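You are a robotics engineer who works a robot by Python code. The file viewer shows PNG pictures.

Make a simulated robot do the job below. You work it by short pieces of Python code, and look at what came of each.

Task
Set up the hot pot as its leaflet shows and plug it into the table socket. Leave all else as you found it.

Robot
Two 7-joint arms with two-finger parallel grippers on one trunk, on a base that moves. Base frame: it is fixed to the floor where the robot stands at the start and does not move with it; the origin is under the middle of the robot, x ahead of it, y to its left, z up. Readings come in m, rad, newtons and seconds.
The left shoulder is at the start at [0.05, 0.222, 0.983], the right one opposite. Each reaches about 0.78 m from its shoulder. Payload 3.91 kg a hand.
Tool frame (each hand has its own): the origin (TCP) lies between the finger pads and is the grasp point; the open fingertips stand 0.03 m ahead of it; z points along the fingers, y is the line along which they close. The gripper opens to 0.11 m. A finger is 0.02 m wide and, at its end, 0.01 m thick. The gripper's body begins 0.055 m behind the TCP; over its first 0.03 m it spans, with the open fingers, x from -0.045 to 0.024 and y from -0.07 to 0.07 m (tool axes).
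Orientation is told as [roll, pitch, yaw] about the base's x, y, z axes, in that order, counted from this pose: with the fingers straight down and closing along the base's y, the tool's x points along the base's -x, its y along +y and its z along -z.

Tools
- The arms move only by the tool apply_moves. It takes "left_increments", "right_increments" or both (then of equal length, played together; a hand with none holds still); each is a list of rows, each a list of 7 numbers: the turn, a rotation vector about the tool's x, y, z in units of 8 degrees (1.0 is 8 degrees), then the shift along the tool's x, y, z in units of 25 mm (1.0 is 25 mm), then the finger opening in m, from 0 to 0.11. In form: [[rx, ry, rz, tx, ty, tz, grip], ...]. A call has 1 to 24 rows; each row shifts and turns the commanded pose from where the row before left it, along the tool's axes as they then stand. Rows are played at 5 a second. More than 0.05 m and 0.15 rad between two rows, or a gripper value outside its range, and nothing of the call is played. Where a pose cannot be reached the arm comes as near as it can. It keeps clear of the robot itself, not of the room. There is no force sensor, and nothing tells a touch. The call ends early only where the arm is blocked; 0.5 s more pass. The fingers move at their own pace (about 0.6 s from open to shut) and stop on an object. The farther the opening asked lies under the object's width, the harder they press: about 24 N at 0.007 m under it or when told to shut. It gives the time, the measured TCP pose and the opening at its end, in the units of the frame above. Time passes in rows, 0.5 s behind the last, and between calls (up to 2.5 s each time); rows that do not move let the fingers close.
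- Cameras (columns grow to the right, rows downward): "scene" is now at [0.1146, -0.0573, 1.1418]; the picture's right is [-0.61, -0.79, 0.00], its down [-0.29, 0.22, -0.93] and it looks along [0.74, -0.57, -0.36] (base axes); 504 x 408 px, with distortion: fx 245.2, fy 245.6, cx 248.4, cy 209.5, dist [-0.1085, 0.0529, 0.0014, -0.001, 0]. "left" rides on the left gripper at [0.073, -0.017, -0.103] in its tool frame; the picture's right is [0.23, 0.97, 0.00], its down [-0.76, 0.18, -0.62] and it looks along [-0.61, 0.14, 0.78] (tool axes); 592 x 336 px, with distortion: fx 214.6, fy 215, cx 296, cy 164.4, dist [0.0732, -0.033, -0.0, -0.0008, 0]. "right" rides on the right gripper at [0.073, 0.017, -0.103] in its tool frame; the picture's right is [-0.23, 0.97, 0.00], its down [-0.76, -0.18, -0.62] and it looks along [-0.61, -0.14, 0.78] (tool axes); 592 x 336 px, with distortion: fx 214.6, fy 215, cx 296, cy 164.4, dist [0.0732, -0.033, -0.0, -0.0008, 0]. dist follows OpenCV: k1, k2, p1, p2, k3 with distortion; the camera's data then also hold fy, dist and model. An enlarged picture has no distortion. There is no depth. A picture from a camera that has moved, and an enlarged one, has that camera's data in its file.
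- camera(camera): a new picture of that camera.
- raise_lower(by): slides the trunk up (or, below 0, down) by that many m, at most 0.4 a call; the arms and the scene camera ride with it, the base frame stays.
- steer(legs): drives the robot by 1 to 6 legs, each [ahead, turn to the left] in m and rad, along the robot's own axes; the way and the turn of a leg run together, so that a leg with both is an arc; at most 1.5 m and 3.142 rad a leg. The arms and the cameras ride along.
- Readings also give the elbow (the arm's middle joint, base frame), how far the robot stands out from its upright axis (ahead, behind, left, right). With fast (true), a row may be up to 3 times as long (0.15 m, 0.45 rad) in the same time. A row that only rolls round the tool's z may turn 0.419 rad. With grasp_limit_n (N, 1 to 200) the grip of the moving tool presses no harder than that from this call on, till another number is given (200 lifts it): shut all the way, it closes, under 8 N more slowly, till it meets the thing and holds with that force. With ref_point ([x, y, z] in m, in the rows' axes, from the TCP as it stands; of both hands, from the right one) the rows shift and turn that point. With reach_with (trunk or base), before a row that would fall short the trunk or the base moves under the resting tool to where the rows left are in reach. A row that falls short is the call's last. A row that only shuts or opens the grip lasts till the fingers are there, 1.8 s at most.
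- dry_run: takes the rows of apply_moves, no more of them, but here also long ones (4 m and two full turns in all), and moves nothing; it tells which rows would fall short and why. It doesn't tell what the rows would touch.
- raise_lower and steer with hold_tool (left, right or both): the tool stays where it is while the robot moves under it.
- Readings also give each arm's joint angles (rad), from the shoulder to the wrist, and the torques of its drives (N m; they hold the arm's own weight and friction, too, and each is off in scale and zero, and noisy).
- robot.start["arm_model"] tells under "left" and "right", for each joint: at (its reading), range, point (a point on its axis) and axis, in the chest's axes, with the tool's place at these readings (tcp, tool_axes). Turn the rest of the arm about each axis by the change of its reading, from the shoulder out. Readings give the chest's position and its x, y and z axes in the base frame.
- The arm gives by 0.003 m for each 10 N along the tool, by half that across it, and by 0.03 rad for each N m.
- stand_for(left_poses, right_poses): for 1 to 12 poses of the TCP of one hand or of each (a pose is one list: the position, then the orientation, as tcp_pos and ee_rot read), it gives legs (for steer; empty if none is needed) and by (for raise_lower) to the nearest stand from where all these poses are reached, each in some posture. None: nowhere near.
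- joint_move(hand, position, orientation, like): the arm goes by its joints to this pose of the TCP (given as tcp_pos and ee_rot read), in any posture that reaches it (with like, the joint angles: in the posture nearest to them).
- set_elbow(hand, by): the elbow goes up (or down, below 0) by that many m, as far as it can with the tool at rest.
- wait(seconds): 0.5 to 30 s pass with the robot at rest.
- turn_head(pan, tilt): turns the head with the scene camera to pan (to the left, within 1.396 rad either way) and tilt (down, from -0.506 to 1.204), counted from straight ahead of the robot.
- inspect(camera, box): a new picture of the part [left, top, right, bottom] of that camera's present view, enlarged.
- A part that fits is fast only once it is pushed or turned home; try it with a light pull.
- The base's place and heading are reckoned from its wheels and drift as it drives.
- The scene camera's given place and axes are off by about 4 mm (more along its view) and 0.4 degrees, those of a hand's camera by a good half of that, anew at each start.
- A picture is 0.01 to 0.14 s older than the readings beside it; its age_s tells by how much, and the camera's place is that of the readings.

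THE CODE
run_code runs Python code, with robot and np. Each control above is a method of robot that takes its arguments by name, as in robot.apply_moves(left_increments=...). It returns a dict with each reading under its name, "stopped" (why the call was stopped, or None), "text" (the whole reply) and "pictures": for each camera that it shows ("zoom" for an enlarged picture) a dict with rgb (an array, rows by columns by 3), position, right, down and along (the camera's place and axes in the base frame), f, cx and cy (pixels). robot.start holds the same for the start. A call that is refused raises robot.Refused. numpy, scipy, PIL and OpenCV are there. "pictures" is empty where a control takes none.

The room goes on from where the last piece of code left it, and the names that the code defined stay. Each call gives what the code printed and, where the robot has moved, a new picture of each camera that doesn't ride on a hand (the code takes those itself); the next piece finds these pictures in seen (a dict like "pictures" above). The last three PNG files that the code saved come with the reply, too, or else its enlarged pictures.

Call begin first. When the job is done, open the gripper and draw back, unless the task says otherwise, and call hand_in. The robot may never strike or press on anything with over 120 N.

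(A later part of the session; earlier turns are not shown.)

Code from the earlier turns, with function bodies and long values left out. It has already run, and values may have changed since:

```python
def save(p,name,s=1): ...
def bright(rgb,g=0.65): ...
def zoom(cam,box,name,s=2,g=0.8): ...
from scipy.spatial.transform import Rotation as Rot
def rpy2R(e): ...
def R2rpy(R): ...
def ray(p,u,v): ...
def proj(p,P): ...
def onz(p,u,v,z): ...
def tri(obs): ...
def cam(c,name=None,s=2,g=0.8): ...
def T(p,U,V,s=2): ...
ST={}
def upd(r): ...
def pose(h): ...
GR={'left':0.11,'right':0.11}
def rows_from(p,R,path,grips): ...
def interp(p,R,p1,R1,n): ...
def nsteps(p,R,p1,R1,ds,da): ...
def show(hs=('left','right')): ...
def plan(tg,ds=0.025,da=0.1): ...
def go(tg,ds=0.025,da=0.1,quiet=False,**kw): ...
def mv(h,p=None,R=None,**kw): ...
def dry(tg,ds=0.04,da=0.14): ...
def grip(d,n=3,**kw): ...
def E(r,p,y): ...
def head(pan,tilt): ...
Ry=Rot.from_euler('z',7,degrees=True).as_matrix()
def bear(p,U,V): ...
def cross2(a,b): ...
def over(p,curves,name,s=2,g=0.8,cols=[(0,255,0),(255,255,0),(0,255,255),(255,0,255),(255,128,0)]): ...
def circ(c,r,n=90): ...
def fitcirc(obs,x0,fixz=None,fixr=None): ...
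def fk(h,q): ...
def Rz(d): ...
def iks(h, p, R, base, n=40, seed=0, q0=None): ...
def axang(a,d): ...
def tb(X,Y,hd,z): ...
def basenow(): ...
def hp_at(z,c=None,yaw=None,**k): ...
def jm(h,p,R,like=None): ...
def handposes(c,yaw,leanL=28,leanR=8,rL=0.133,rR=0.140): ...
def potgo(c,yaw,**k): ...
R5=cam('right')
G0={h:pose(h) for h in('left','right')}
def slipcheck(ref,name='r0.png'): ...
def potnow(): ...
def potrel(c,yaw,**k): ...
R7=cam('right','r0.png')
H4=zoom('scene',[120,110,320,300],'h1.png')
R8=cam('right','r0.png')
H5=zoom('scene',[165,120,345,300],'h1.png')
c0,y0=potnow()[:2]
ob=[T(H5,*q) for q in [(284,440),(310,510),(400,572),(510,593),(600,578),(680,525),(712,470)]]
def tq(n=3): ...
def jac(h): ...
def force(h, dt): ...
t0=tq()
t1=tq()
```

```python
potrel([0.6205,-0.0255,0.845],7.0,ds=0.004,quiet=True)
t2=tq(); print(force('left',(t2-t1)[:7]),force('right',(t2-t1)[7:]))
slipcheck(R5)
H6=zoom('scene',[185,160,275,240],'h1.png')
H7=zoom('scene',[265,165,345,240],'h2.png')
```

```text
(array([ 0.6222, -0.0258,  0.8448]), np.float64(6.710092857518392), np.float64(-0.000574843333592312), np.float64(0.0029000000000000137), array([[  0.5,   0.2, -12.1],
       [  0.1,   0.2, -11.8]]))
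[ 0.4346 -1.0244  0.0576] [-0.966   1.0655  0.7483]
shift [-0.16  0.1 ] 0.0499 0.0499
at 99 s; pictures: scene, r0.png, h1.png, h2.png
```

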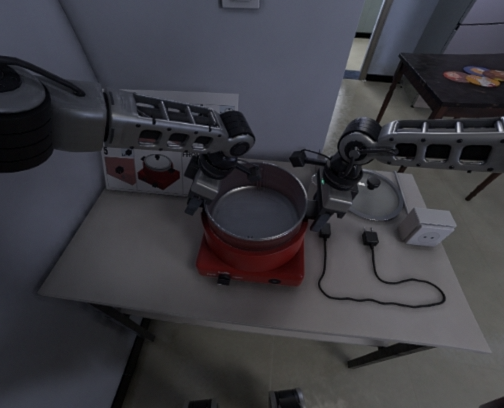

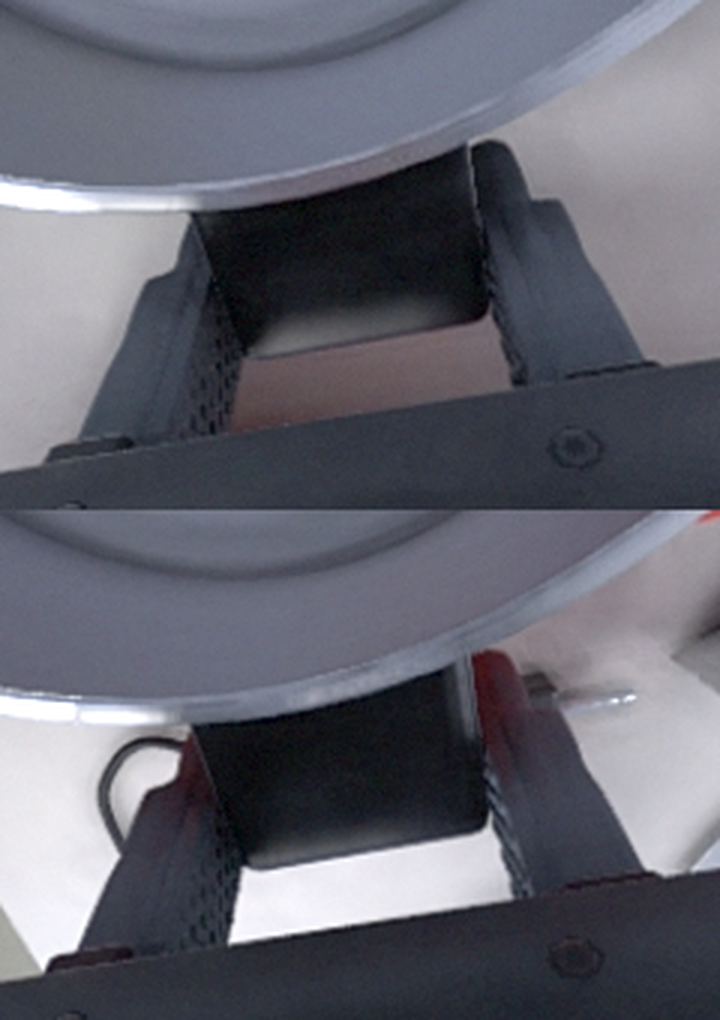

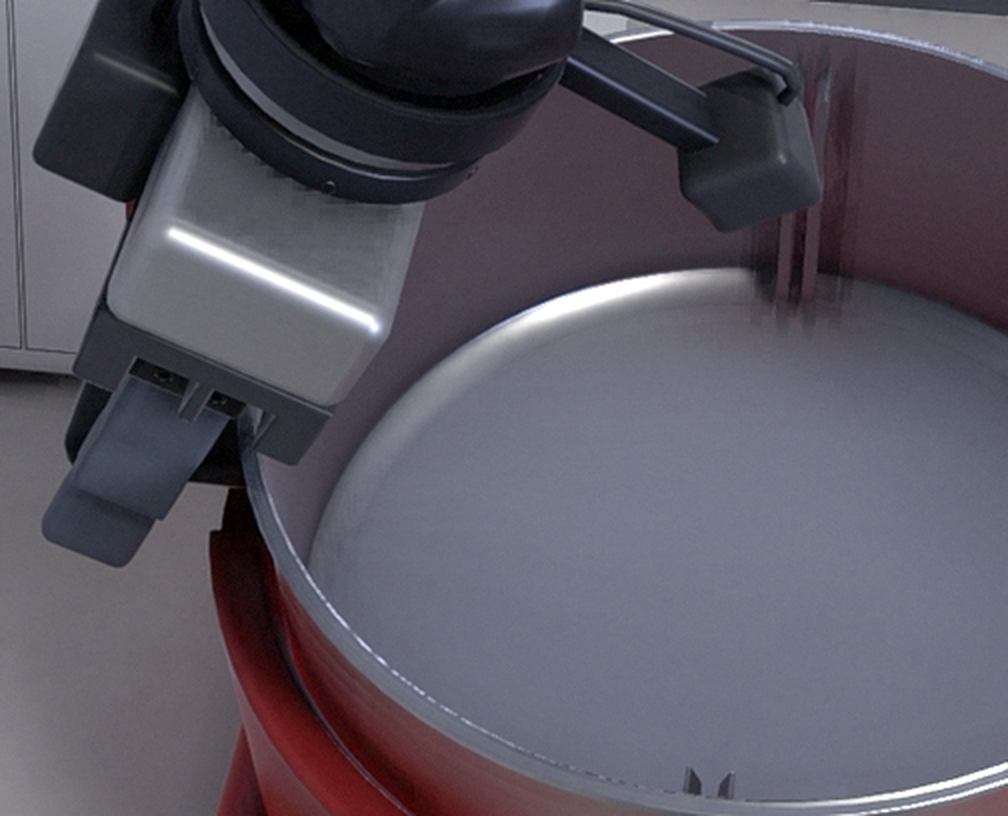

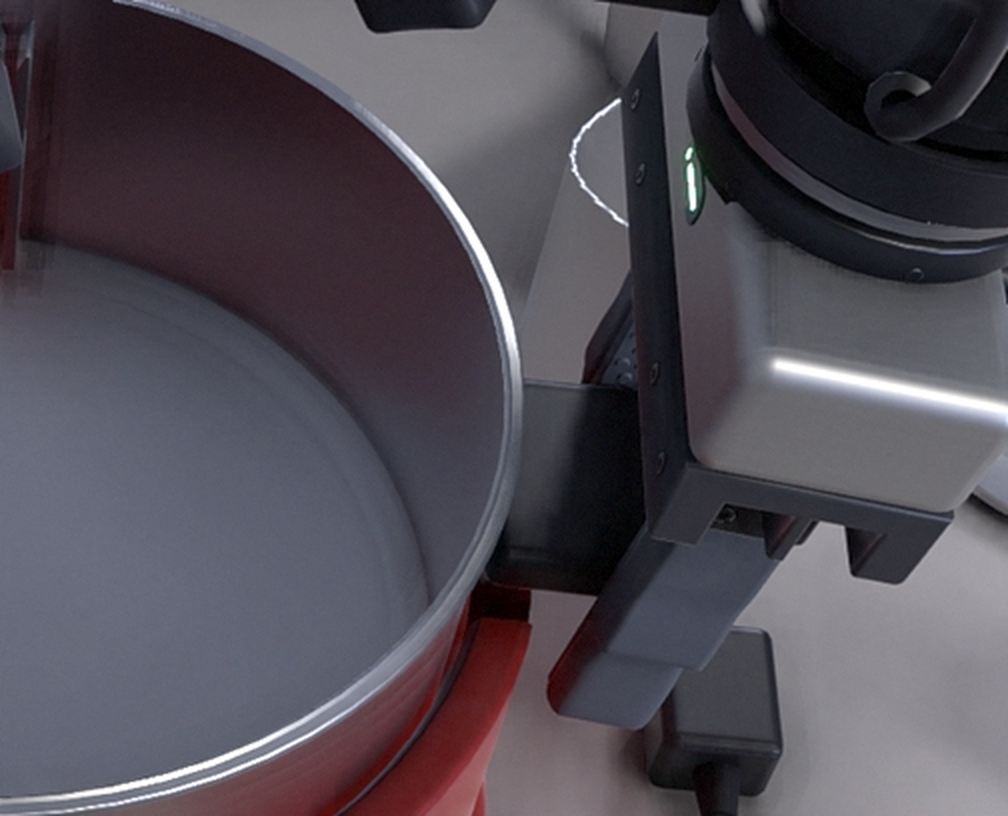

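```python
def down2(dz,dzl=0):
    go({h:(pose(h)[0]+[0,0,-dz-(dzl if h=='left' else 0)],None) for h in G0},ds=0.002,quiet=True)
down2(0.004,0.002)
for k in range(7):
    t3=tq(2); fl,fr=force('left',(t3-t2)[:7]),force('right',(t3-t2)[7:]); print(potnow()[0],potnow()[3],fl,fr)
    if fl[2]+fr[2]<-4.5: break
    down2(0.004)
slipcheck(R5)
H6=zoom('scene',[185,160,275,240],'h1.png')
H7=zoom('scene',[265,165,345,240],'h2.png')
```

```text
[ 0.6216 -0.0254  0.8406] 0.0019000000000000128 [-0.5584  0.5343 -0.6172] [ 0.9146 -0.193   0.347 ]
[ 0.6212 -0.0252  0.8351] 0.0020000000000000018 [-0.3058 -0.4217 -0.6116] [ 0.7631  0.8928 -0.1783]
[ 0.6221 -0.026   0.8317] 0.0021999999999999797 [-0.461  -0.3152 -0.4526] [0.7764 0.5766 0.3017]
[ 0.6214 -0.0263  0.8286] 0.0021999999999999797 [-0.3798 -1.0848 -0.8114] [0.3561 1.9558 0.9987]
[ 0.6219 -0.0263  0.8256] 9.999999999998899e-05 [-0.4541 -0.2697 -0.6737] [0.3193 1.363  1.5895]
[ 0.621  -0.0251  0.8246] -0.0019000000000000128 [-0.3143  0.4596 -5.6593] [ 2.3969  2.7697 -7.4579]
shift [-0.16  0.2 ] 0.0499 0.0499
at 110 s; pictures: scene, r0.png, h1.png, h2.png
```

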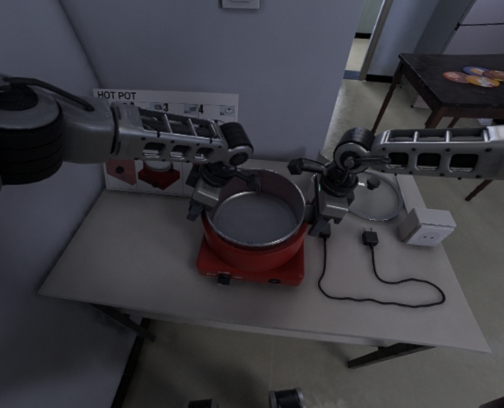

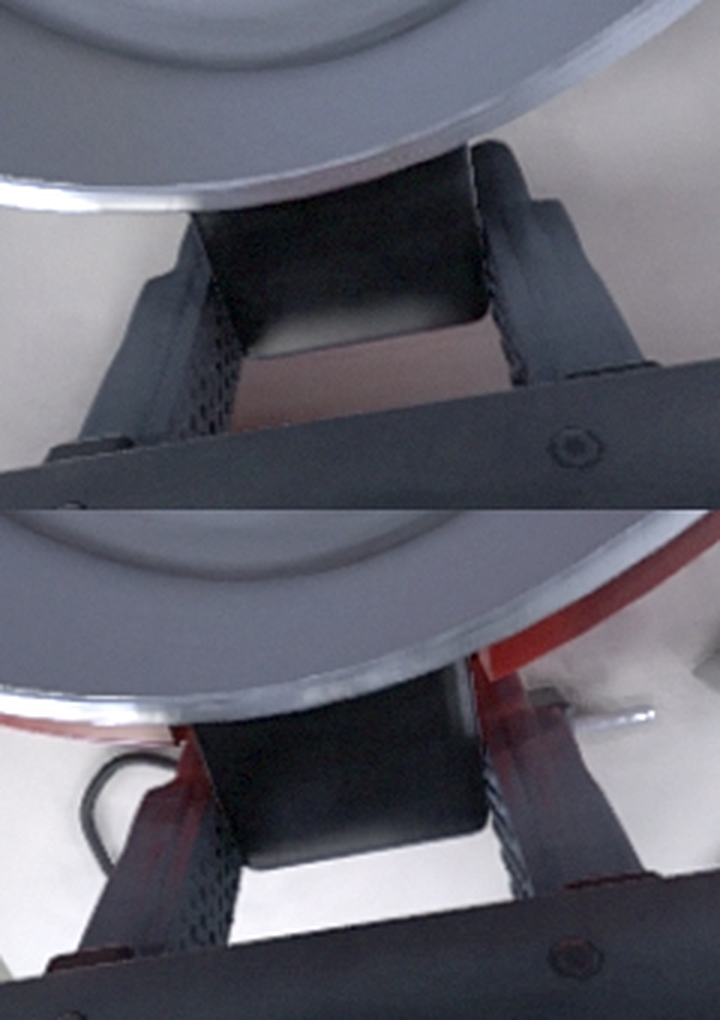

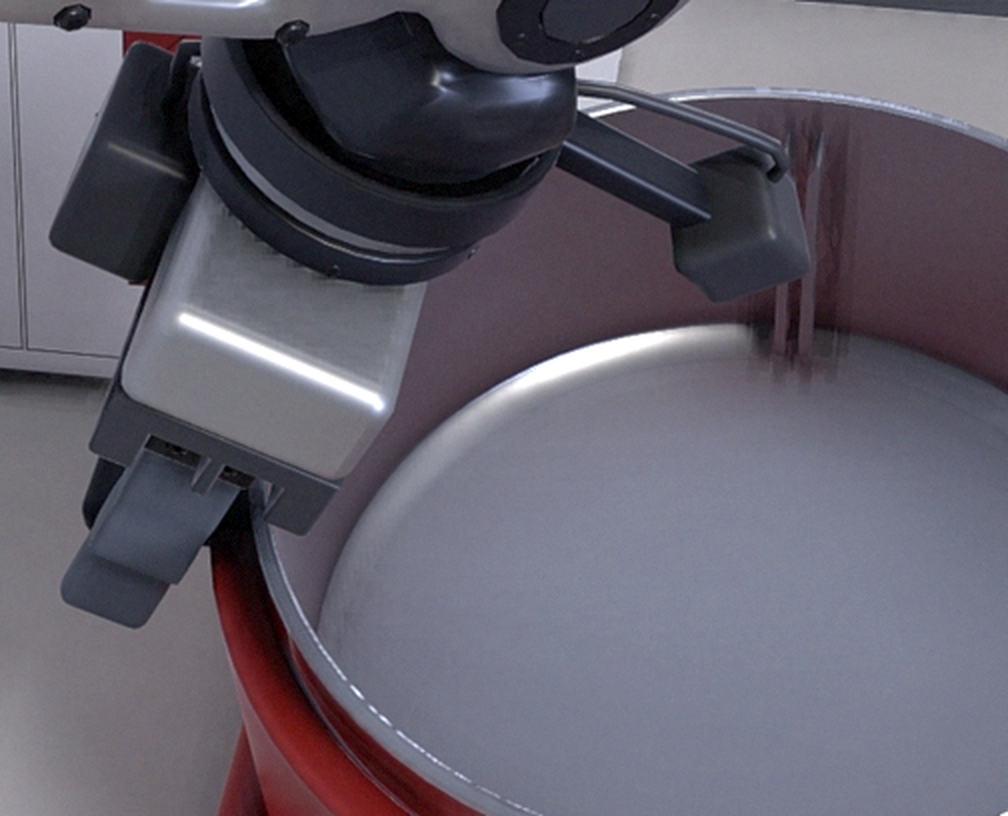

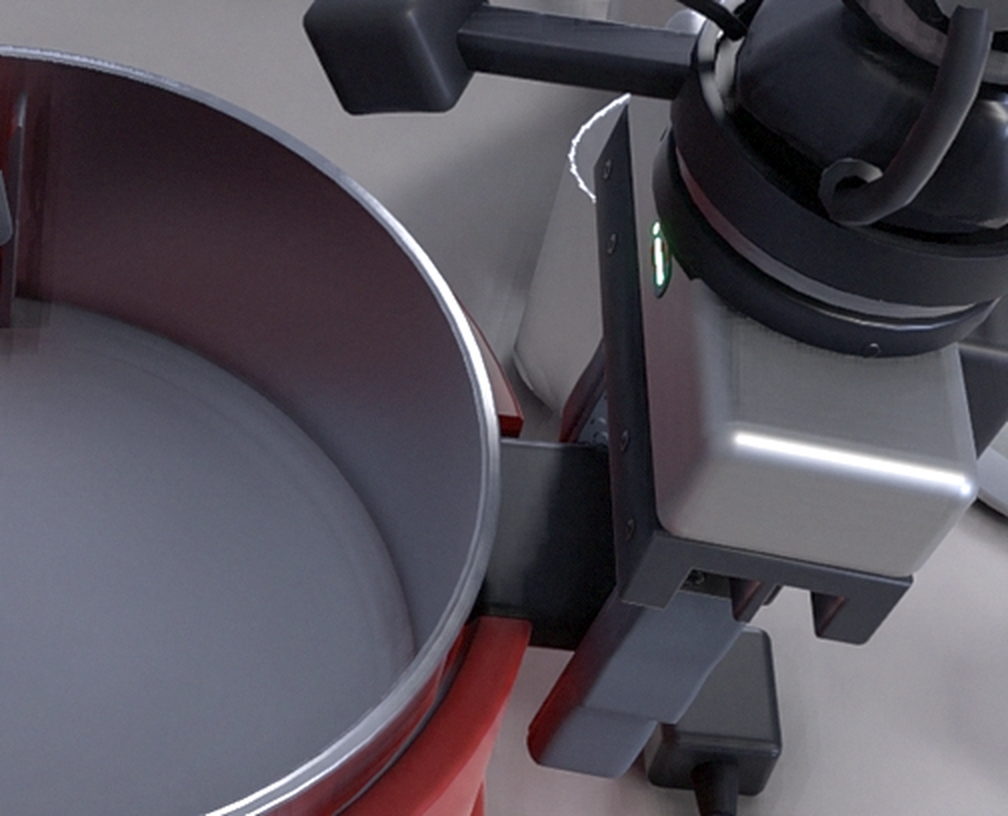

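```python
grip({'left':0.075,'right':0.075},n=3)
go({h:(pose(h)[0]+[0,0,0.07],None) for h in G0},ds=0.012,quiet=True)
go({'left':(pose('left')[0]+[-0.06,0.08,0.1],None),'right':(pose('right')[0]+[0,-0.06,0.1],None)})
H8=zoom('scene',[185,150,335,290],'h1.png')
H9=zoom('scene',[295,140,435,255],'h2.png')
```

```text
{'left': 0.0748, 'right': 0.0748} None
left pos [0.5465, 0.1824, 1.0685] rot [ -0.1 -27.7  96.7] w 0.0748 elb [0.3552, 0.2873, 1.3107] 
   q [1.927, 0.398, -1.983, 1.674, 1.602, -1.679, 2.538] tq [12.91, 0.62, 4.59, -1.44, -0.22, -0.43, 0.01]
right pos [0.6374, -0.2236, 1.0548] rot [  0.1   7.8 -83.4] w 0.0748 elb [0.5112, -0.5046, 1.2417] 
   q [1.714, 1.101, -1.67, 1.936, -1.433, 1.454, -0.522] tq [10.24, -1.06, 6.03, -0.44, 0.09, -0.03, -0.05]
base [0.1616, -0.1201, 0.338] chest [0.162, -0.1203, 1.2204] out [0.518, 0.293, 0.388, 0.543] t 114.3
at 114 s; pictures: scene, h1.png, h2.png
```

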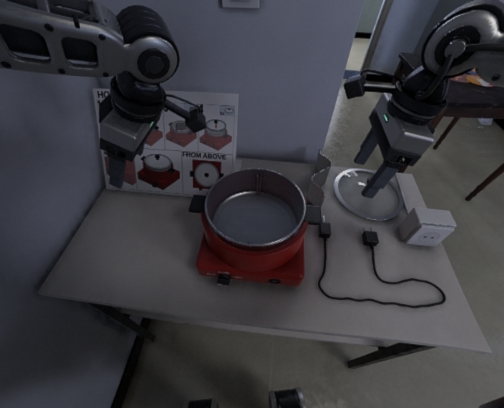

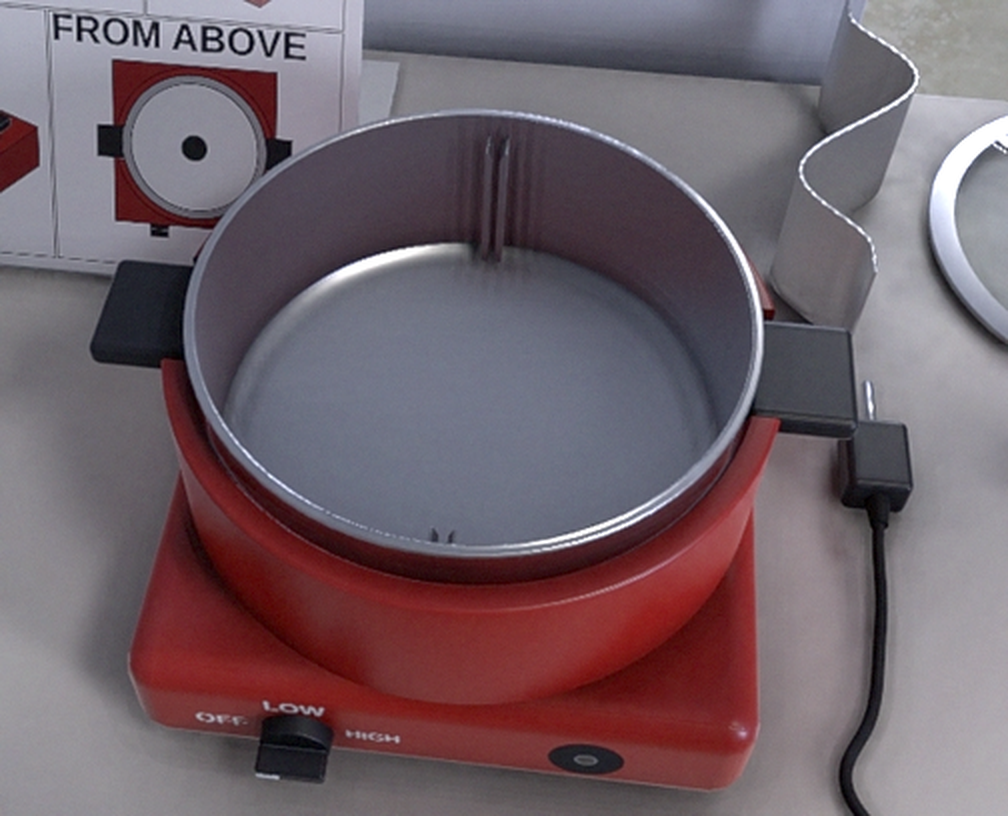

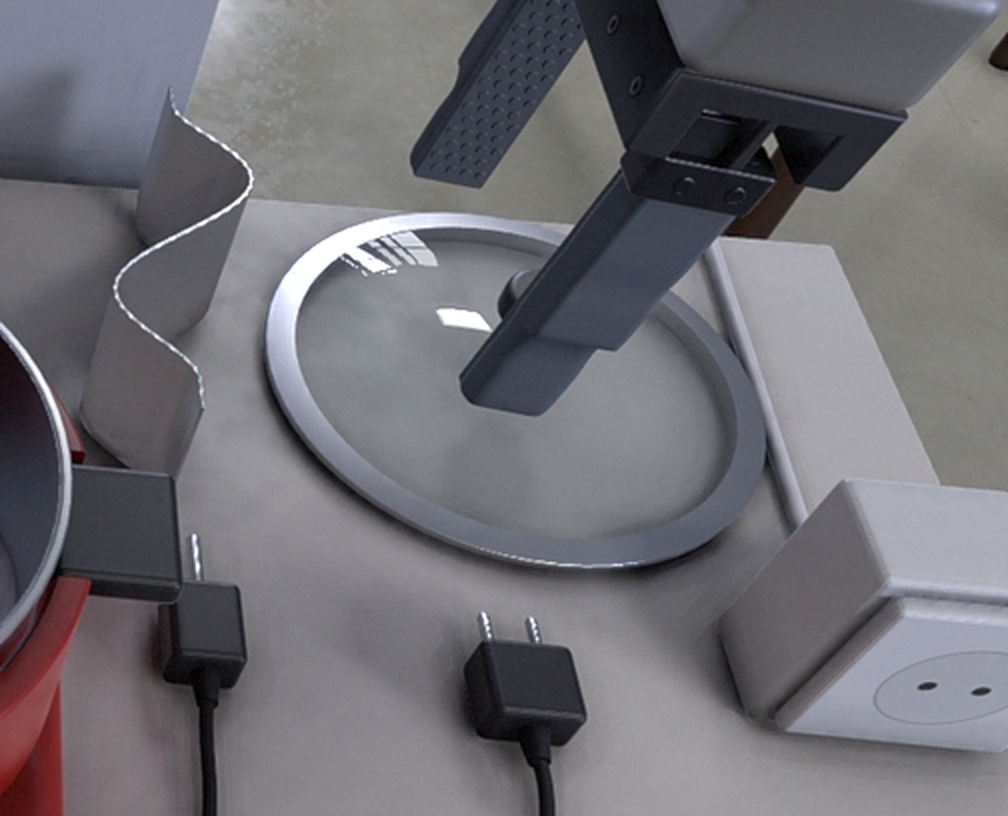

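```python
top=[(170,90),(175,110),(215,140),(245,165),(251,185),(235,207),(180,236),(135,262),(116,290),(130,315),(170,345),(197,372),(203,405)]
print(np.array([onz(*T(H9,*q),0.829) for q in top]))
print('near top',tri([T(H9,203,407),T(R8,816,217)]),'near bottom',onz(*T(R8,775,188),0.755))
print('far top',tri([T(H9,170,89),T(R7,1129,296)]),'far bottom',onz(*T(R7,1058,260),0.755))
# park the left hand nearer the body, bring right hand to divider yaw
GR['right']=0.05
go({'left':([0.52,0.08,1.13],E(0,-10,70)),'right':([0.68,-0.28,1.10],E(0,0,-49))})
r=upd(robot.steer(legs=[[0,float(np.radians(14))]])); print(r['stopped'])
r=upd(robot.raise_lower(by=-0.08)); print(r['stopped']); show()
head(-0.5,0.75)
```

```text
[[ 0.9613 -0.1651  0.829 ]
 [ 0.9464 -0.1683  0.829 ]
 [ 0.9283 -0.188   0.829 ]
 [ 0.9133 -0.2023  0.829 ]
 [ 0.8997 -0.2054  0.829 ]
 [ 0.8826 -0.1988  0.829 ]
 [ 0.8571 -0.1755  0.829 ]
 [ 0.8354 -0.1571  0.829 ]
 [ 0.8158 -0.1503  0.829 ]
 [ 0.8019 -0.1574  0.829 ]
 [ 0.7879 -0.1751  0.829 ]
 [ 0.7749 -0.187   0.829 ]
 [ 0.7568 -0.1902  0.829 ]]
near top (array([ 0.7665, -0.1935,  0.8184]), [0.0011, 0.0011]) near bottom [ 0.7628 -0.1908  0.755 ]
far top (array([ 0.9617, -0.1653,  0.8317]), [0.0021, 0.0021]) far bottom [ 0.9819 -0.1738  0.755 ]
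left pos [0.5183, 0.0815, 1.1297] rot [ -0.2 -10.5  70. ] w 0.0748 elb [0.3416, 0.2855, 1.3311] 
   q [1.983, 0.419, -1.728, 1.838, 1.794, -1.606, 2.262] tq [11.3, 0.43, 4.45, -1.77, -0.19, -0.06, 0.05]
right pos [0.6803, -0.2805, 1.1001] rot [  0.3   0.1 -48.9] w 0.0499 elb [0.5085, -0.5092, 1.2557] 
   q [1.806, 1.107, -1.649, 1.754, -1.442, 1.677, -1.302] tq [10.51, -2.59, 5.99, -0.39, -0.07, -0.05, 0.01]
base [0.1616, -0.1202, 0.338] chest [0.1618, -0.1209, 1.2238] out [0.498, 0.293, 0.383, 0.543] t 116.2
None
None
left pos [0.4583, 0.1638, 1.0499] rot [ -0.3 -10.5  84.5] w 0.0748 elb [0.2376, 0.3175, 1.2516] 
   q [1.977, 0.419, -1.724, 1.838, 1.791, -1.609, 2.267] tq [10.84, 0.83, 4.37, -1.09, -0.3, 0.04, 0.07]
right pos [0.7039, -0.1479, 1.0212] rot [  0.4   0.2 -34.7] w 0.0499 elb [0.5908, -0.4115, 1.1769] 
   q [1.803, 1.11, -1.644, 1.754, -1.445, 1.677, -1.302] tq [9.82, -2.17, 5.47, -0.22, -0.16, -0.11, 0.03]
base [0.1614, -0.1193, 0.591] chest [0.161, -0.1209, 1.1439] out [0.498, 0.293, 0.383, 0.543] t 119.1
at 120 s; pictures: scene
```

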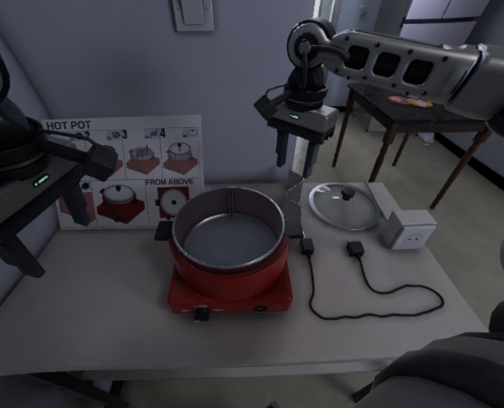

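```python
Rd=E(0,0,-42)
dry({'right':([0.862,-0.18,0.82],Rd)})
mv('right',[0.80,-0.15,1.0],Rd,quiet=True)
RA=cam('right','r0.png')
mv('right',[0.862,-0.18,0.90],Rd,ds=0.015)
RB=cam('right','r1.png')
HB=zoom('scene',[250,140,350,250],'h1.png')
```

```text
every row is in reach
right pos [0.8609, -0.1797, 0.9017] rot [  0.   -0.1 -41.9] w 0.0499 elb [0.6198, -0.3317, 1.1284] 
   q [1.511, 0.833, -1.67, 0.881, -1.51, 1.433, -1.78] tq [14.2, 0.79, 4.38, -0.4, -0.04, -0.11, -0.03]
base [0.1614, -0.1193, 0.591] chest [0.1612, -0.1208, 1.1439] out [0.611, 0.293, 0.383, 0.49] t 123.6
at 124 s; pictures: scene, r0.png, r1.png, h1.png
```

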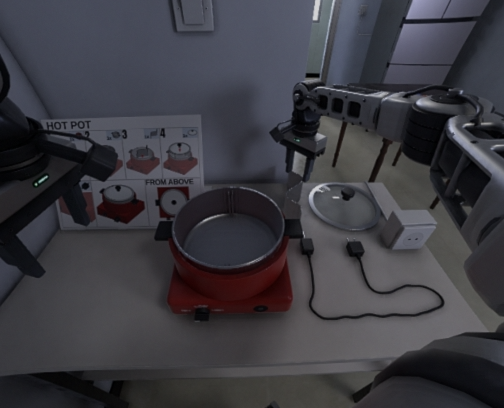

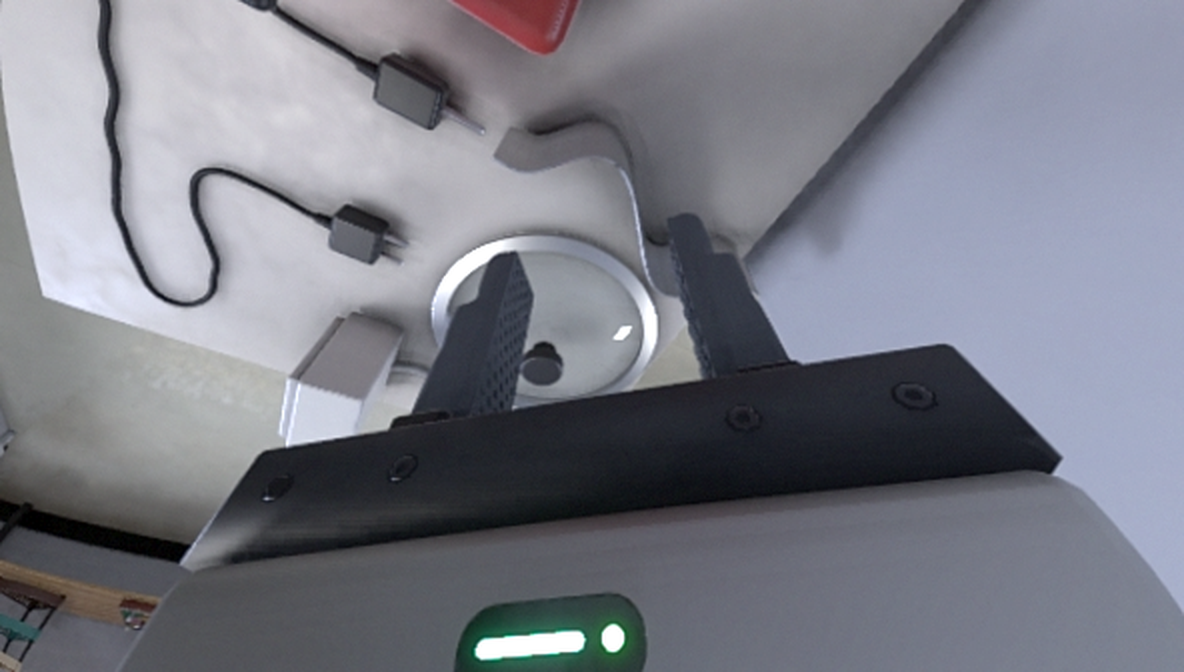

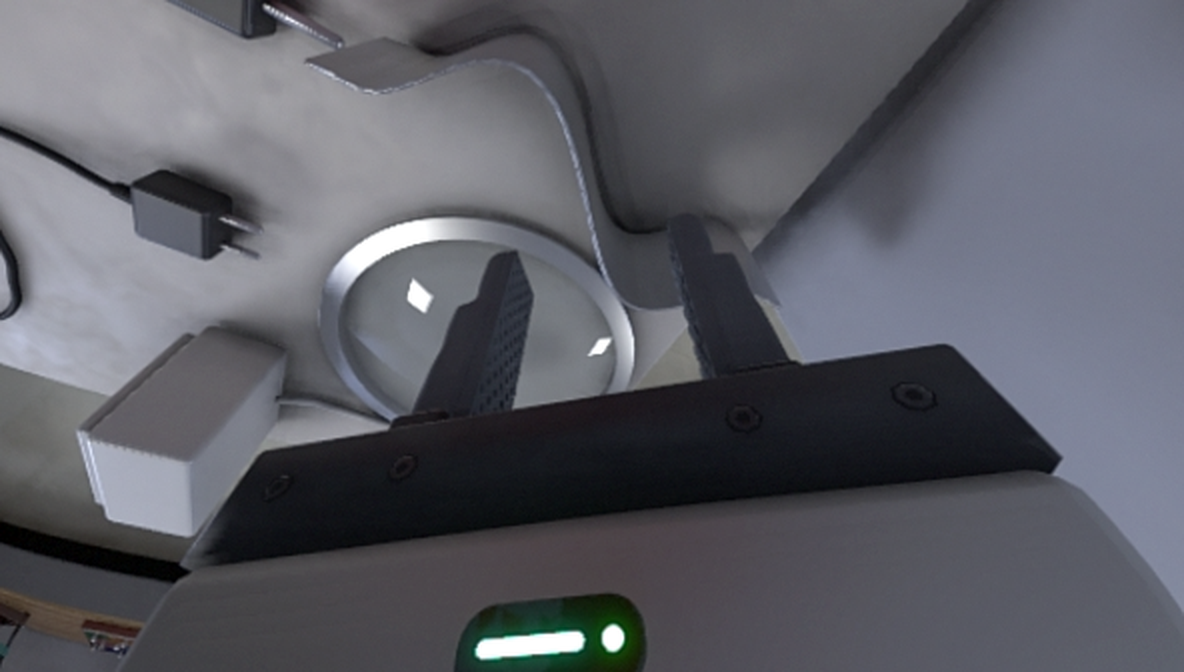

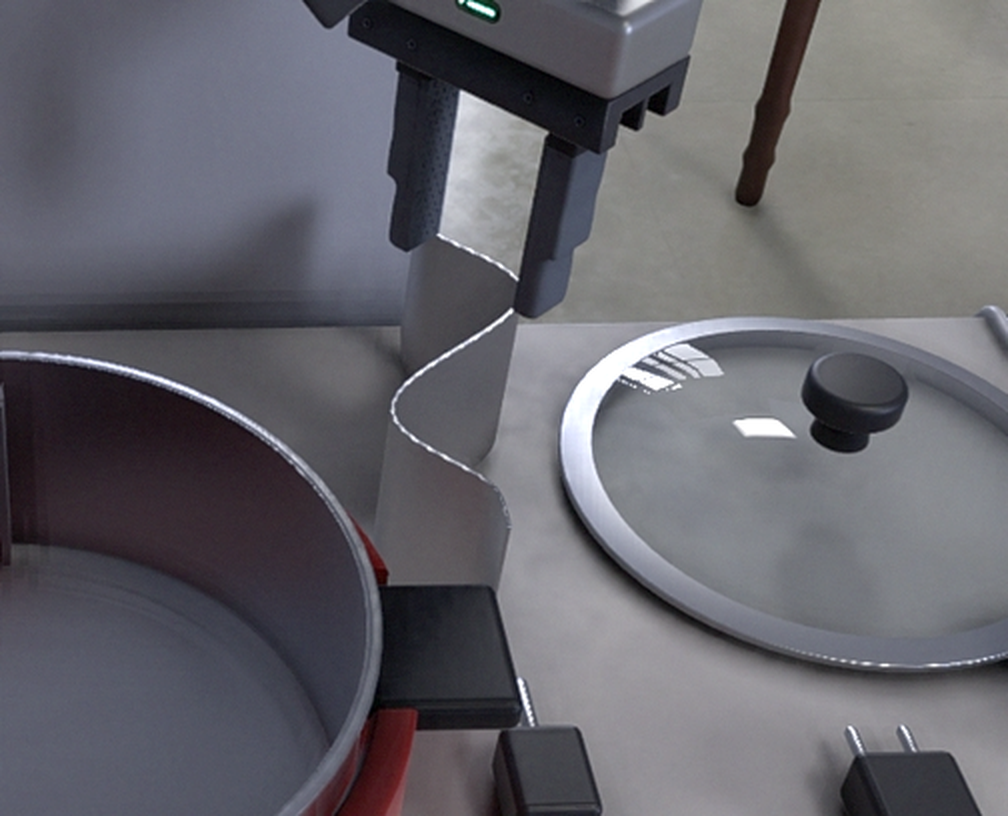

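```python
nt=tri([T(RA,494,156),T(RB,305,62)]); nb=tri([T(RA,511,128),T(RB,385,38)]); print('near top',nt,'near bottom',nb)
print('with scene',tri([T(RA,494,156),T(RB,305,62),T(HB,511,527)]))
for z in (0.826,0.83):
    c=np.array([onz(*T(RB,*q),z) for q in [(305,62),(345,82),(375,92),(420,80),(490,61),(540,82),(565,125),(580,175),(592,230),(606,282),(640,307),(779,303)]])
    print(c); m=(c[0]+c[-1])/2; d=c[-1]-c[0]; print('mid',m,np.linalg.norm(d),np.degrees(np.arctan2(d[1],d[0])),'tangent',np.degrees(np.arctan2(*(c[8]-c[6])[1::-1])))
print('knob',tri([T(RA,541,368),T(HB,855,375)]))
```

```text
near top (array([ 0.7554, -0.1866,  0.8412]), [0.0006, 0.0006]) near bottom (array([ 0.7562, -0.1863,  0.7759]), [0.0003, 0.0003])
with scene (array([ 0.7536, -0.1901,  0.8323]), [0.0019, 0.0016, 0.0006])
[[ 0.7497 -0.1937  0.826 ]
 [ 0.7623 -0.1919  0.826 ]
 [ 0.7717 -0.1889  0.826 ]
 [ 0.7833 -0.1759  0.826 ]
 [ 0.8008 -0.1563  0.826 ]
 [ 0.8181 -0.1516  0.826 ]
 [ 0.8328 -0.1582  0.826 ]
 [ 0.8478 -0.1703  0.826 ]
 [ 0.8656 -0.1871  0.826 ]
 [ 0.8866 -0.2054  0.826 ]
 [ 0.9095 -0.2075  0.826 ]
 [ 0.9646 -0.1661  0.826 ]]
mid [ 0.8571 -0.1799  0.826 ] 0.2167039121345701 7.323932180334689 tangent -41.45669811950394
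[[ 0.7512 -0.192   0.83  ]
 [ 0.7635 -0.1902  0.83  ]
 [ 0.7727 -0.1873  0.83  ]
 [ 0.7841 -0.1746  0.83  ]
 [ 0.8012 -0.1554  0.83  ]
 [ 0.818  -0.1509  0.83  ]
 [ 0.8325 -0.1573  0.83  ]
 [ 0.8471 -0.1691  0.83  ]
 [ 0.8645 -0.1856  0.83  ]
 [ 0.8851 -0.2034  0.83  ]
 [ 0.9074 -0.2055  0.83  ]
 [ 0.9613 -0.165   0.83  ]]
mid [ 0.8562 -0.1785  0.83  ] 0.2118149349854539 7.323932180334685 tangent -41.45669811950398
knob (array([ 0.8758, -0.3407,  0.8147]), [0.0004, 0.0004])
at 124 s; pictures: none, as the robot has not moved
```

```python
Rd=E(0,0,-41.5); GR['right']=0.035
mv('right',[0.8555,-0.177,0.87],Rd,ds=0.01,quiet=True)
mv('right',[0.8555,-0.177,0.820],Rd,ds=0.008)
RC=cam('right','r0.png')
grip({'right':0.012},n=2)
grip({'right':0.0},n=5)
RD=cam('right','r1.png')
```

```text
right pos [0.8536, -0.1769, 0.8168] rot [  0.1   0.  -41.5] w 0.0348 elb [0.6178, -0.3206, 1.0925] 
   q [1.346, 0.773, -1.669, 0.794, -1.506, 1.274, -1.81] tq [14.04, 1.73, 4.32, -0.27, 0.01, -0.1, 0.02]
base [0.1614, -0.1193, 0.591] chest [0.1612, -0.1209, 1.1439] out [0.607, 0.293, 0.383, 0.48] t 126.5
{'right': 0.0118} None
{'right': 0.0024} None
at 129 s; pictures: scene, r0.png, r1.png
```

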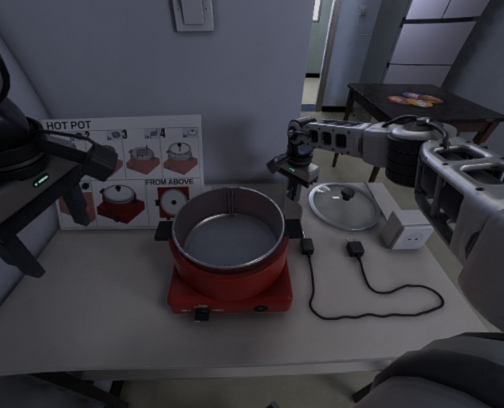

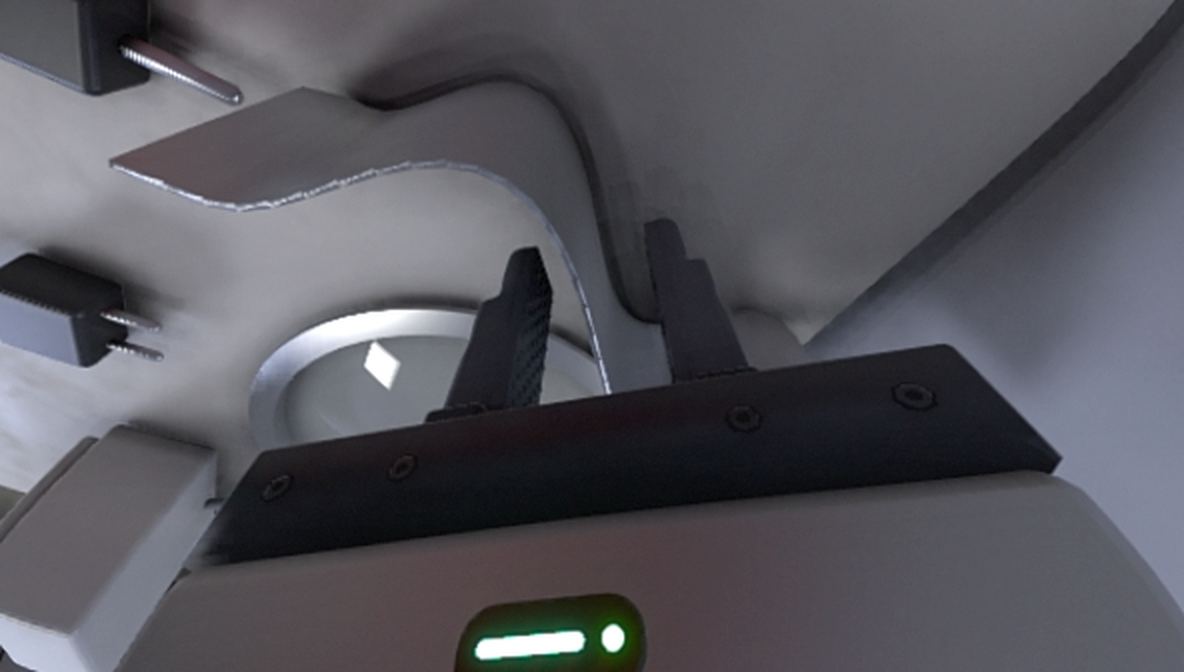

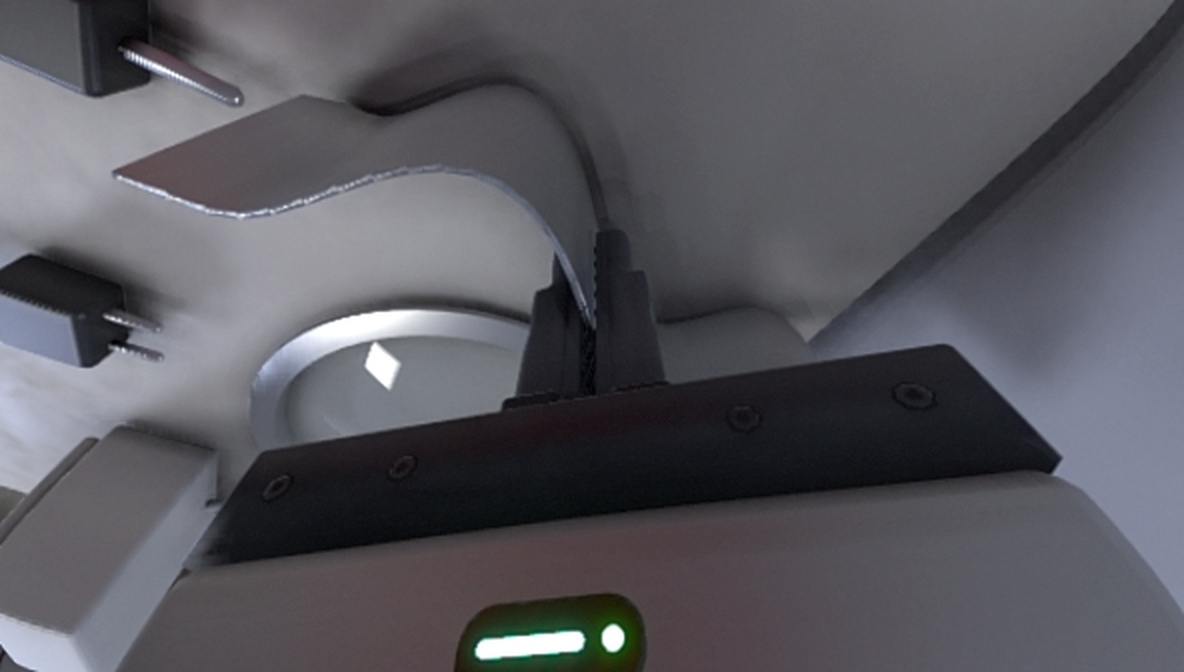

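```python
print('near top',tri([T(RB,305,62),T(RC,110,162)]),'near bottom',tri([T(RB,385,38),T(RC,303,87)]))
Gd=pose('right')
mv('right',Gd[0]+[-0.002,0,0.03],ds=0.006,quiet=True)
RE=cam('right','r0.png')
mv('right',Gd[0]+[-0.02,0,0.21],ds=0.015)
# left observer above the pot's left side, camera looking right and down
for Rl in (E(0,0,-83),E(0,-15,-83)):
    dry({'left':([0.58,0.12,1.05],Rl)})
    print(len(iks('left',[0.58,0.12,1.05],Rl,basenow(),n=12)))
for q,e,m in sorted(iks('left',[0.56,0.12,1.03],E(0,-10,-75),basenow(),n=30),key=lambda s:-s[1][2]): print('  ',q.round(2),Ry.T@e,round(m,2))
```

```text
near top (array([ 0.7547, -0.1893,  0.8374]), [0.0008, 0.0008]) near bottom (array([ 0.7551, -0.1885,  0.769 ]), [0.0009, 0.0009])
right pos [0.834, -0.1748, 1.0264] rot [  0.1   0.  -41.5] w 0.0024 elb [0.612, -0.3545, 1.1817] 
   q [1.733, 0.915, -1.611, 1.084, -1.525, 1.695, -1.66] tq [13.84, -1.07, 5.88, -0.46, 0.02, 0.07, -0.02]
base [0.1614, -0.1193, 0.591] chest [0.1613, -0.121, 1.1485] out [0.59, 0.293, 0.383, 0.505] t 133.2
every row is in reach
2
every row is in reach
1
   [ 2.35 -0.13 -2.57  1.36 -0.17  1.    1.84] [0.311  0.1352 1.342 ] 0.0
   [ 1.45  0.16 -1.16  1.36  1.49 -1.79 -0.72] [0.3423 0.239  1.1214] 0.21
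   [ 1.36  0.11 -1.03  1.36 -1.78  1.89  2.41] [0.3457 0.2272 1.0977] 0.11
   [ 1.31  0.08 -0.94  1.36 -1.86  1.96  2.39] [0.3478 0.2179 1.084 ] 0.05
   [ 1.28  0.05 -0.89  1.36  1.22 -1.99 -0.76] [0.3488 0.2113 1.0752] 0.01
at 133 s; pictures: scene, r0.png
```

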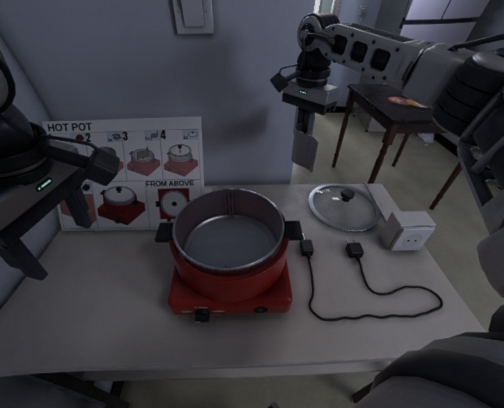

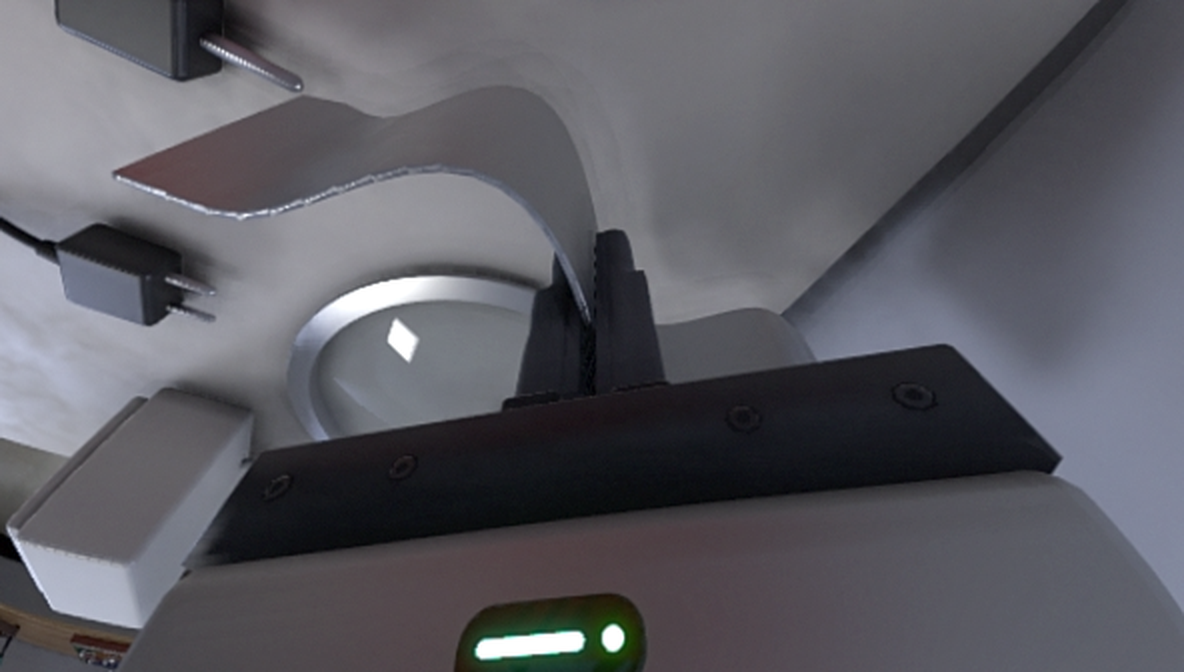

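```python
GR['left']=0.11
mv('left',[0.52,0.17,1.07],E(0,0,-5),quiet=True)
mv('left',[0.58,0.17,1.02],E(0,-28,-78))
mv('right',[0.622,-0.025,1.01],E(0,0,-41.5),ds=0.015)
head(-0.38,0.72)
LF=cam('left','l0.png'); RF=cam('right','r0.png')
HF=zoom('scene',[170,90,330,260],'h1.png')
```

```text
left pos [0.5795, 0.1694, 1.0186] rot [  0.1 -28.  -78.3] w 0.1098 elb [0.2815, 0.3076, 1.1385] 
   q [1.504, 0.304, -1.326, 1.171, 1.855, -1.52, -1.077] tq [13.9, 0.1, 5.12, 1.06, 0.37, 0.17, 0.05]
base [0.1614, -0.1193, 0.591] chest [0.1607, -0.1221, 1.1527] out [0.596, 0.293, 0.363, 0.506] t 140.0
right pos [0.6223, -0.0288, 1.0108] rot [ -0.3   0.2 -41.7] w 0.0024 elb [0.6223, -0.3138, 1.18] 
   q [1.7, 0.773, -1.566, 1.813, -1.452, 1.642, -0.785] tq [12.31, -0.51, 6.55, -0.78, 0.05, -0.07, -0.05]
base [0.1614, -0.1193, 0.591] chest [0.1608, -0.1208, 1.1494] out [0.596, 0.293, 0.363, 0.476] t 143.9
at 145 s; pictures: scene, l0.png, r0.png, h1.png
```

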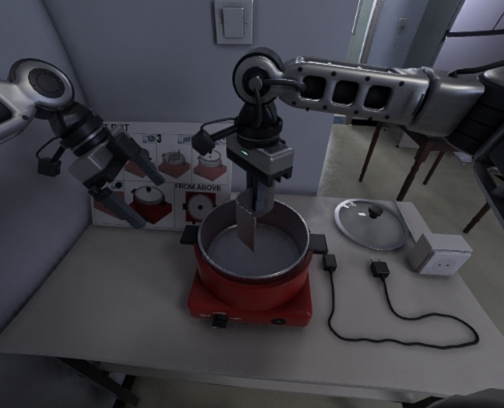

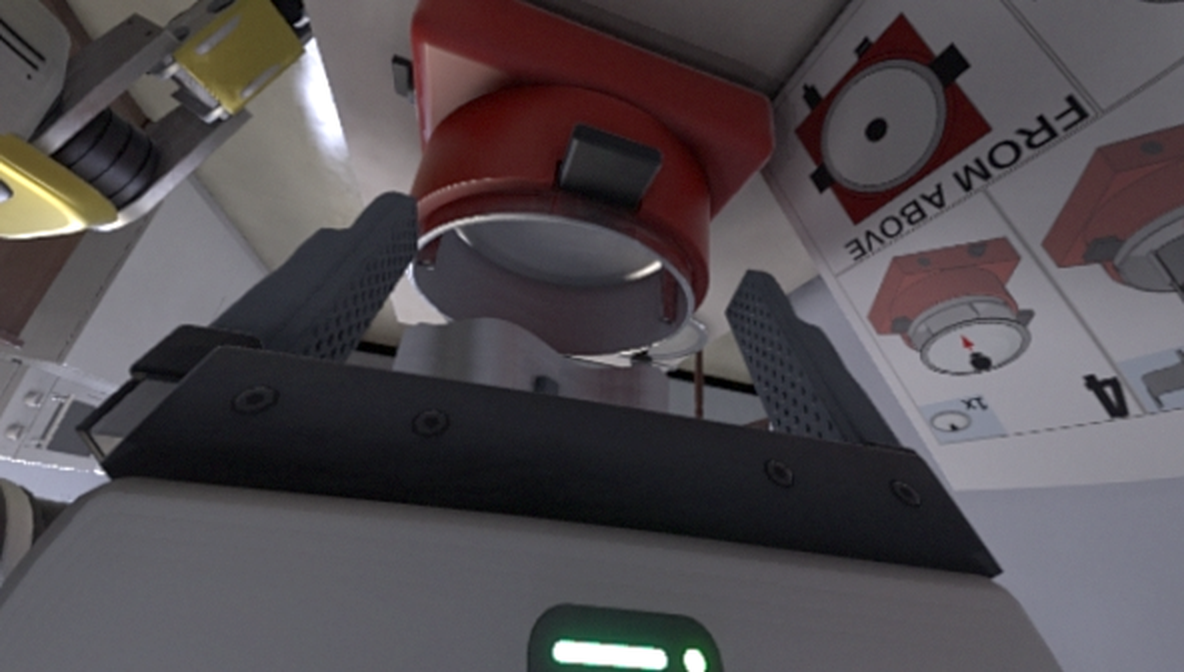

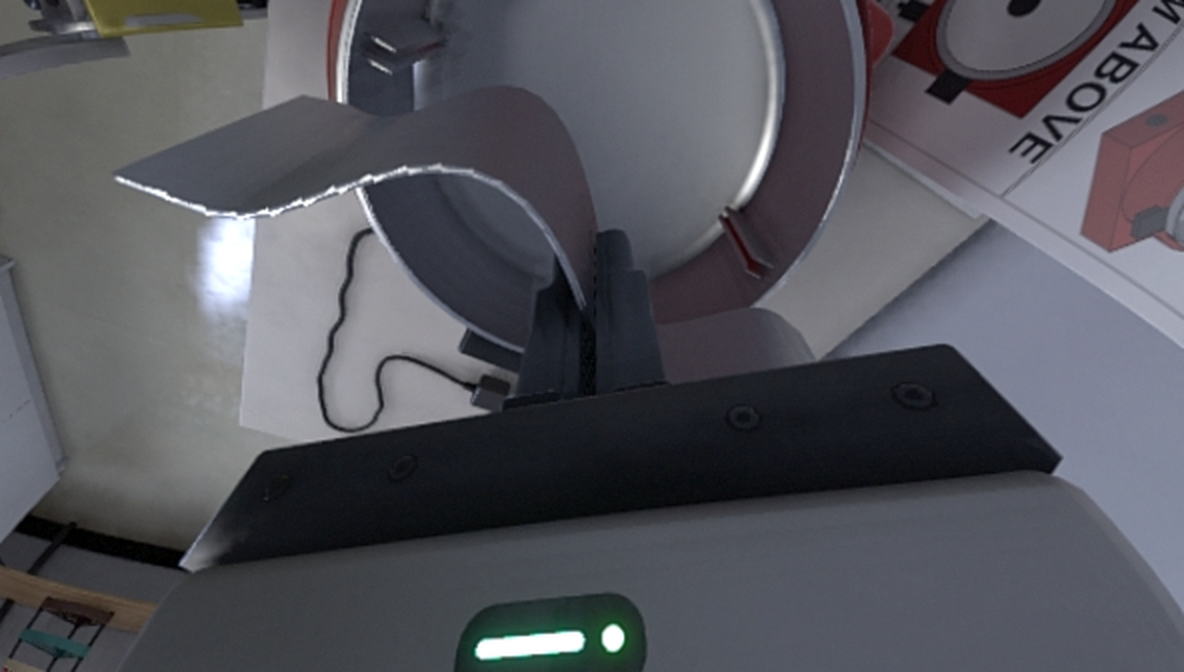

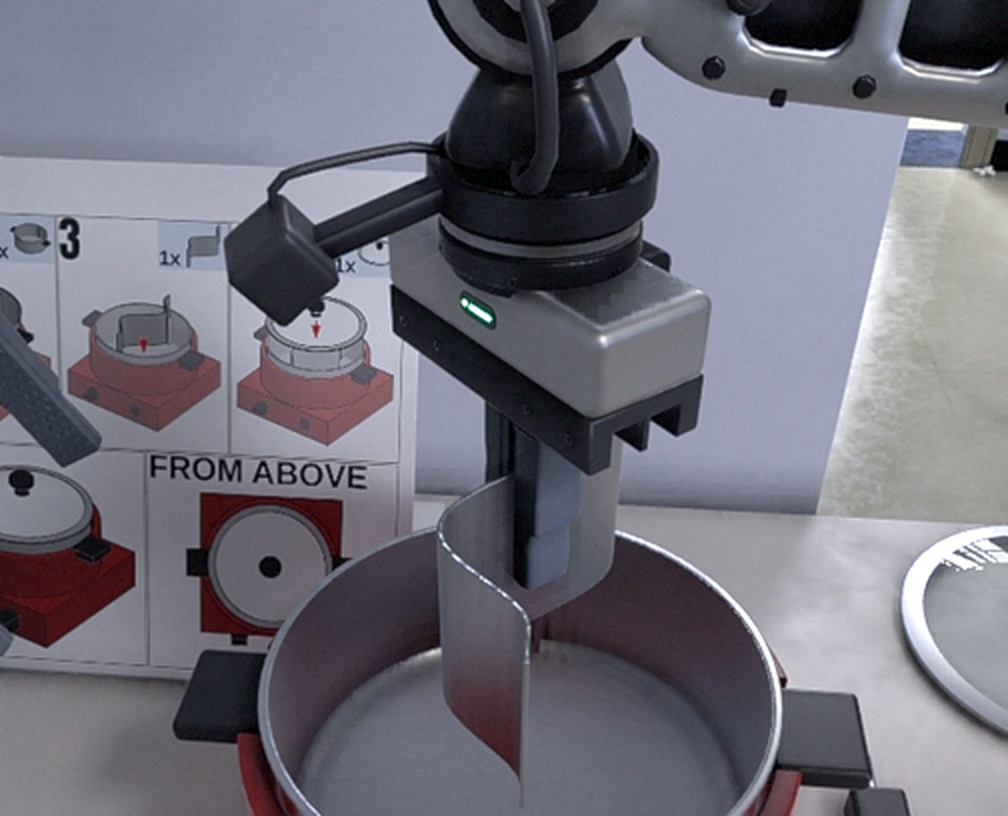

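```python
LZ=zoom('left',[190,100,365,200],'l0.png')
RZ1=zoom('right',[130,0,250,68],'r0.png')
RZ2=zoom('right',[320,90,460,185],'r1.png')
```

```text
at 145 s; pictures: l0.png, r0.png, r1.png
```

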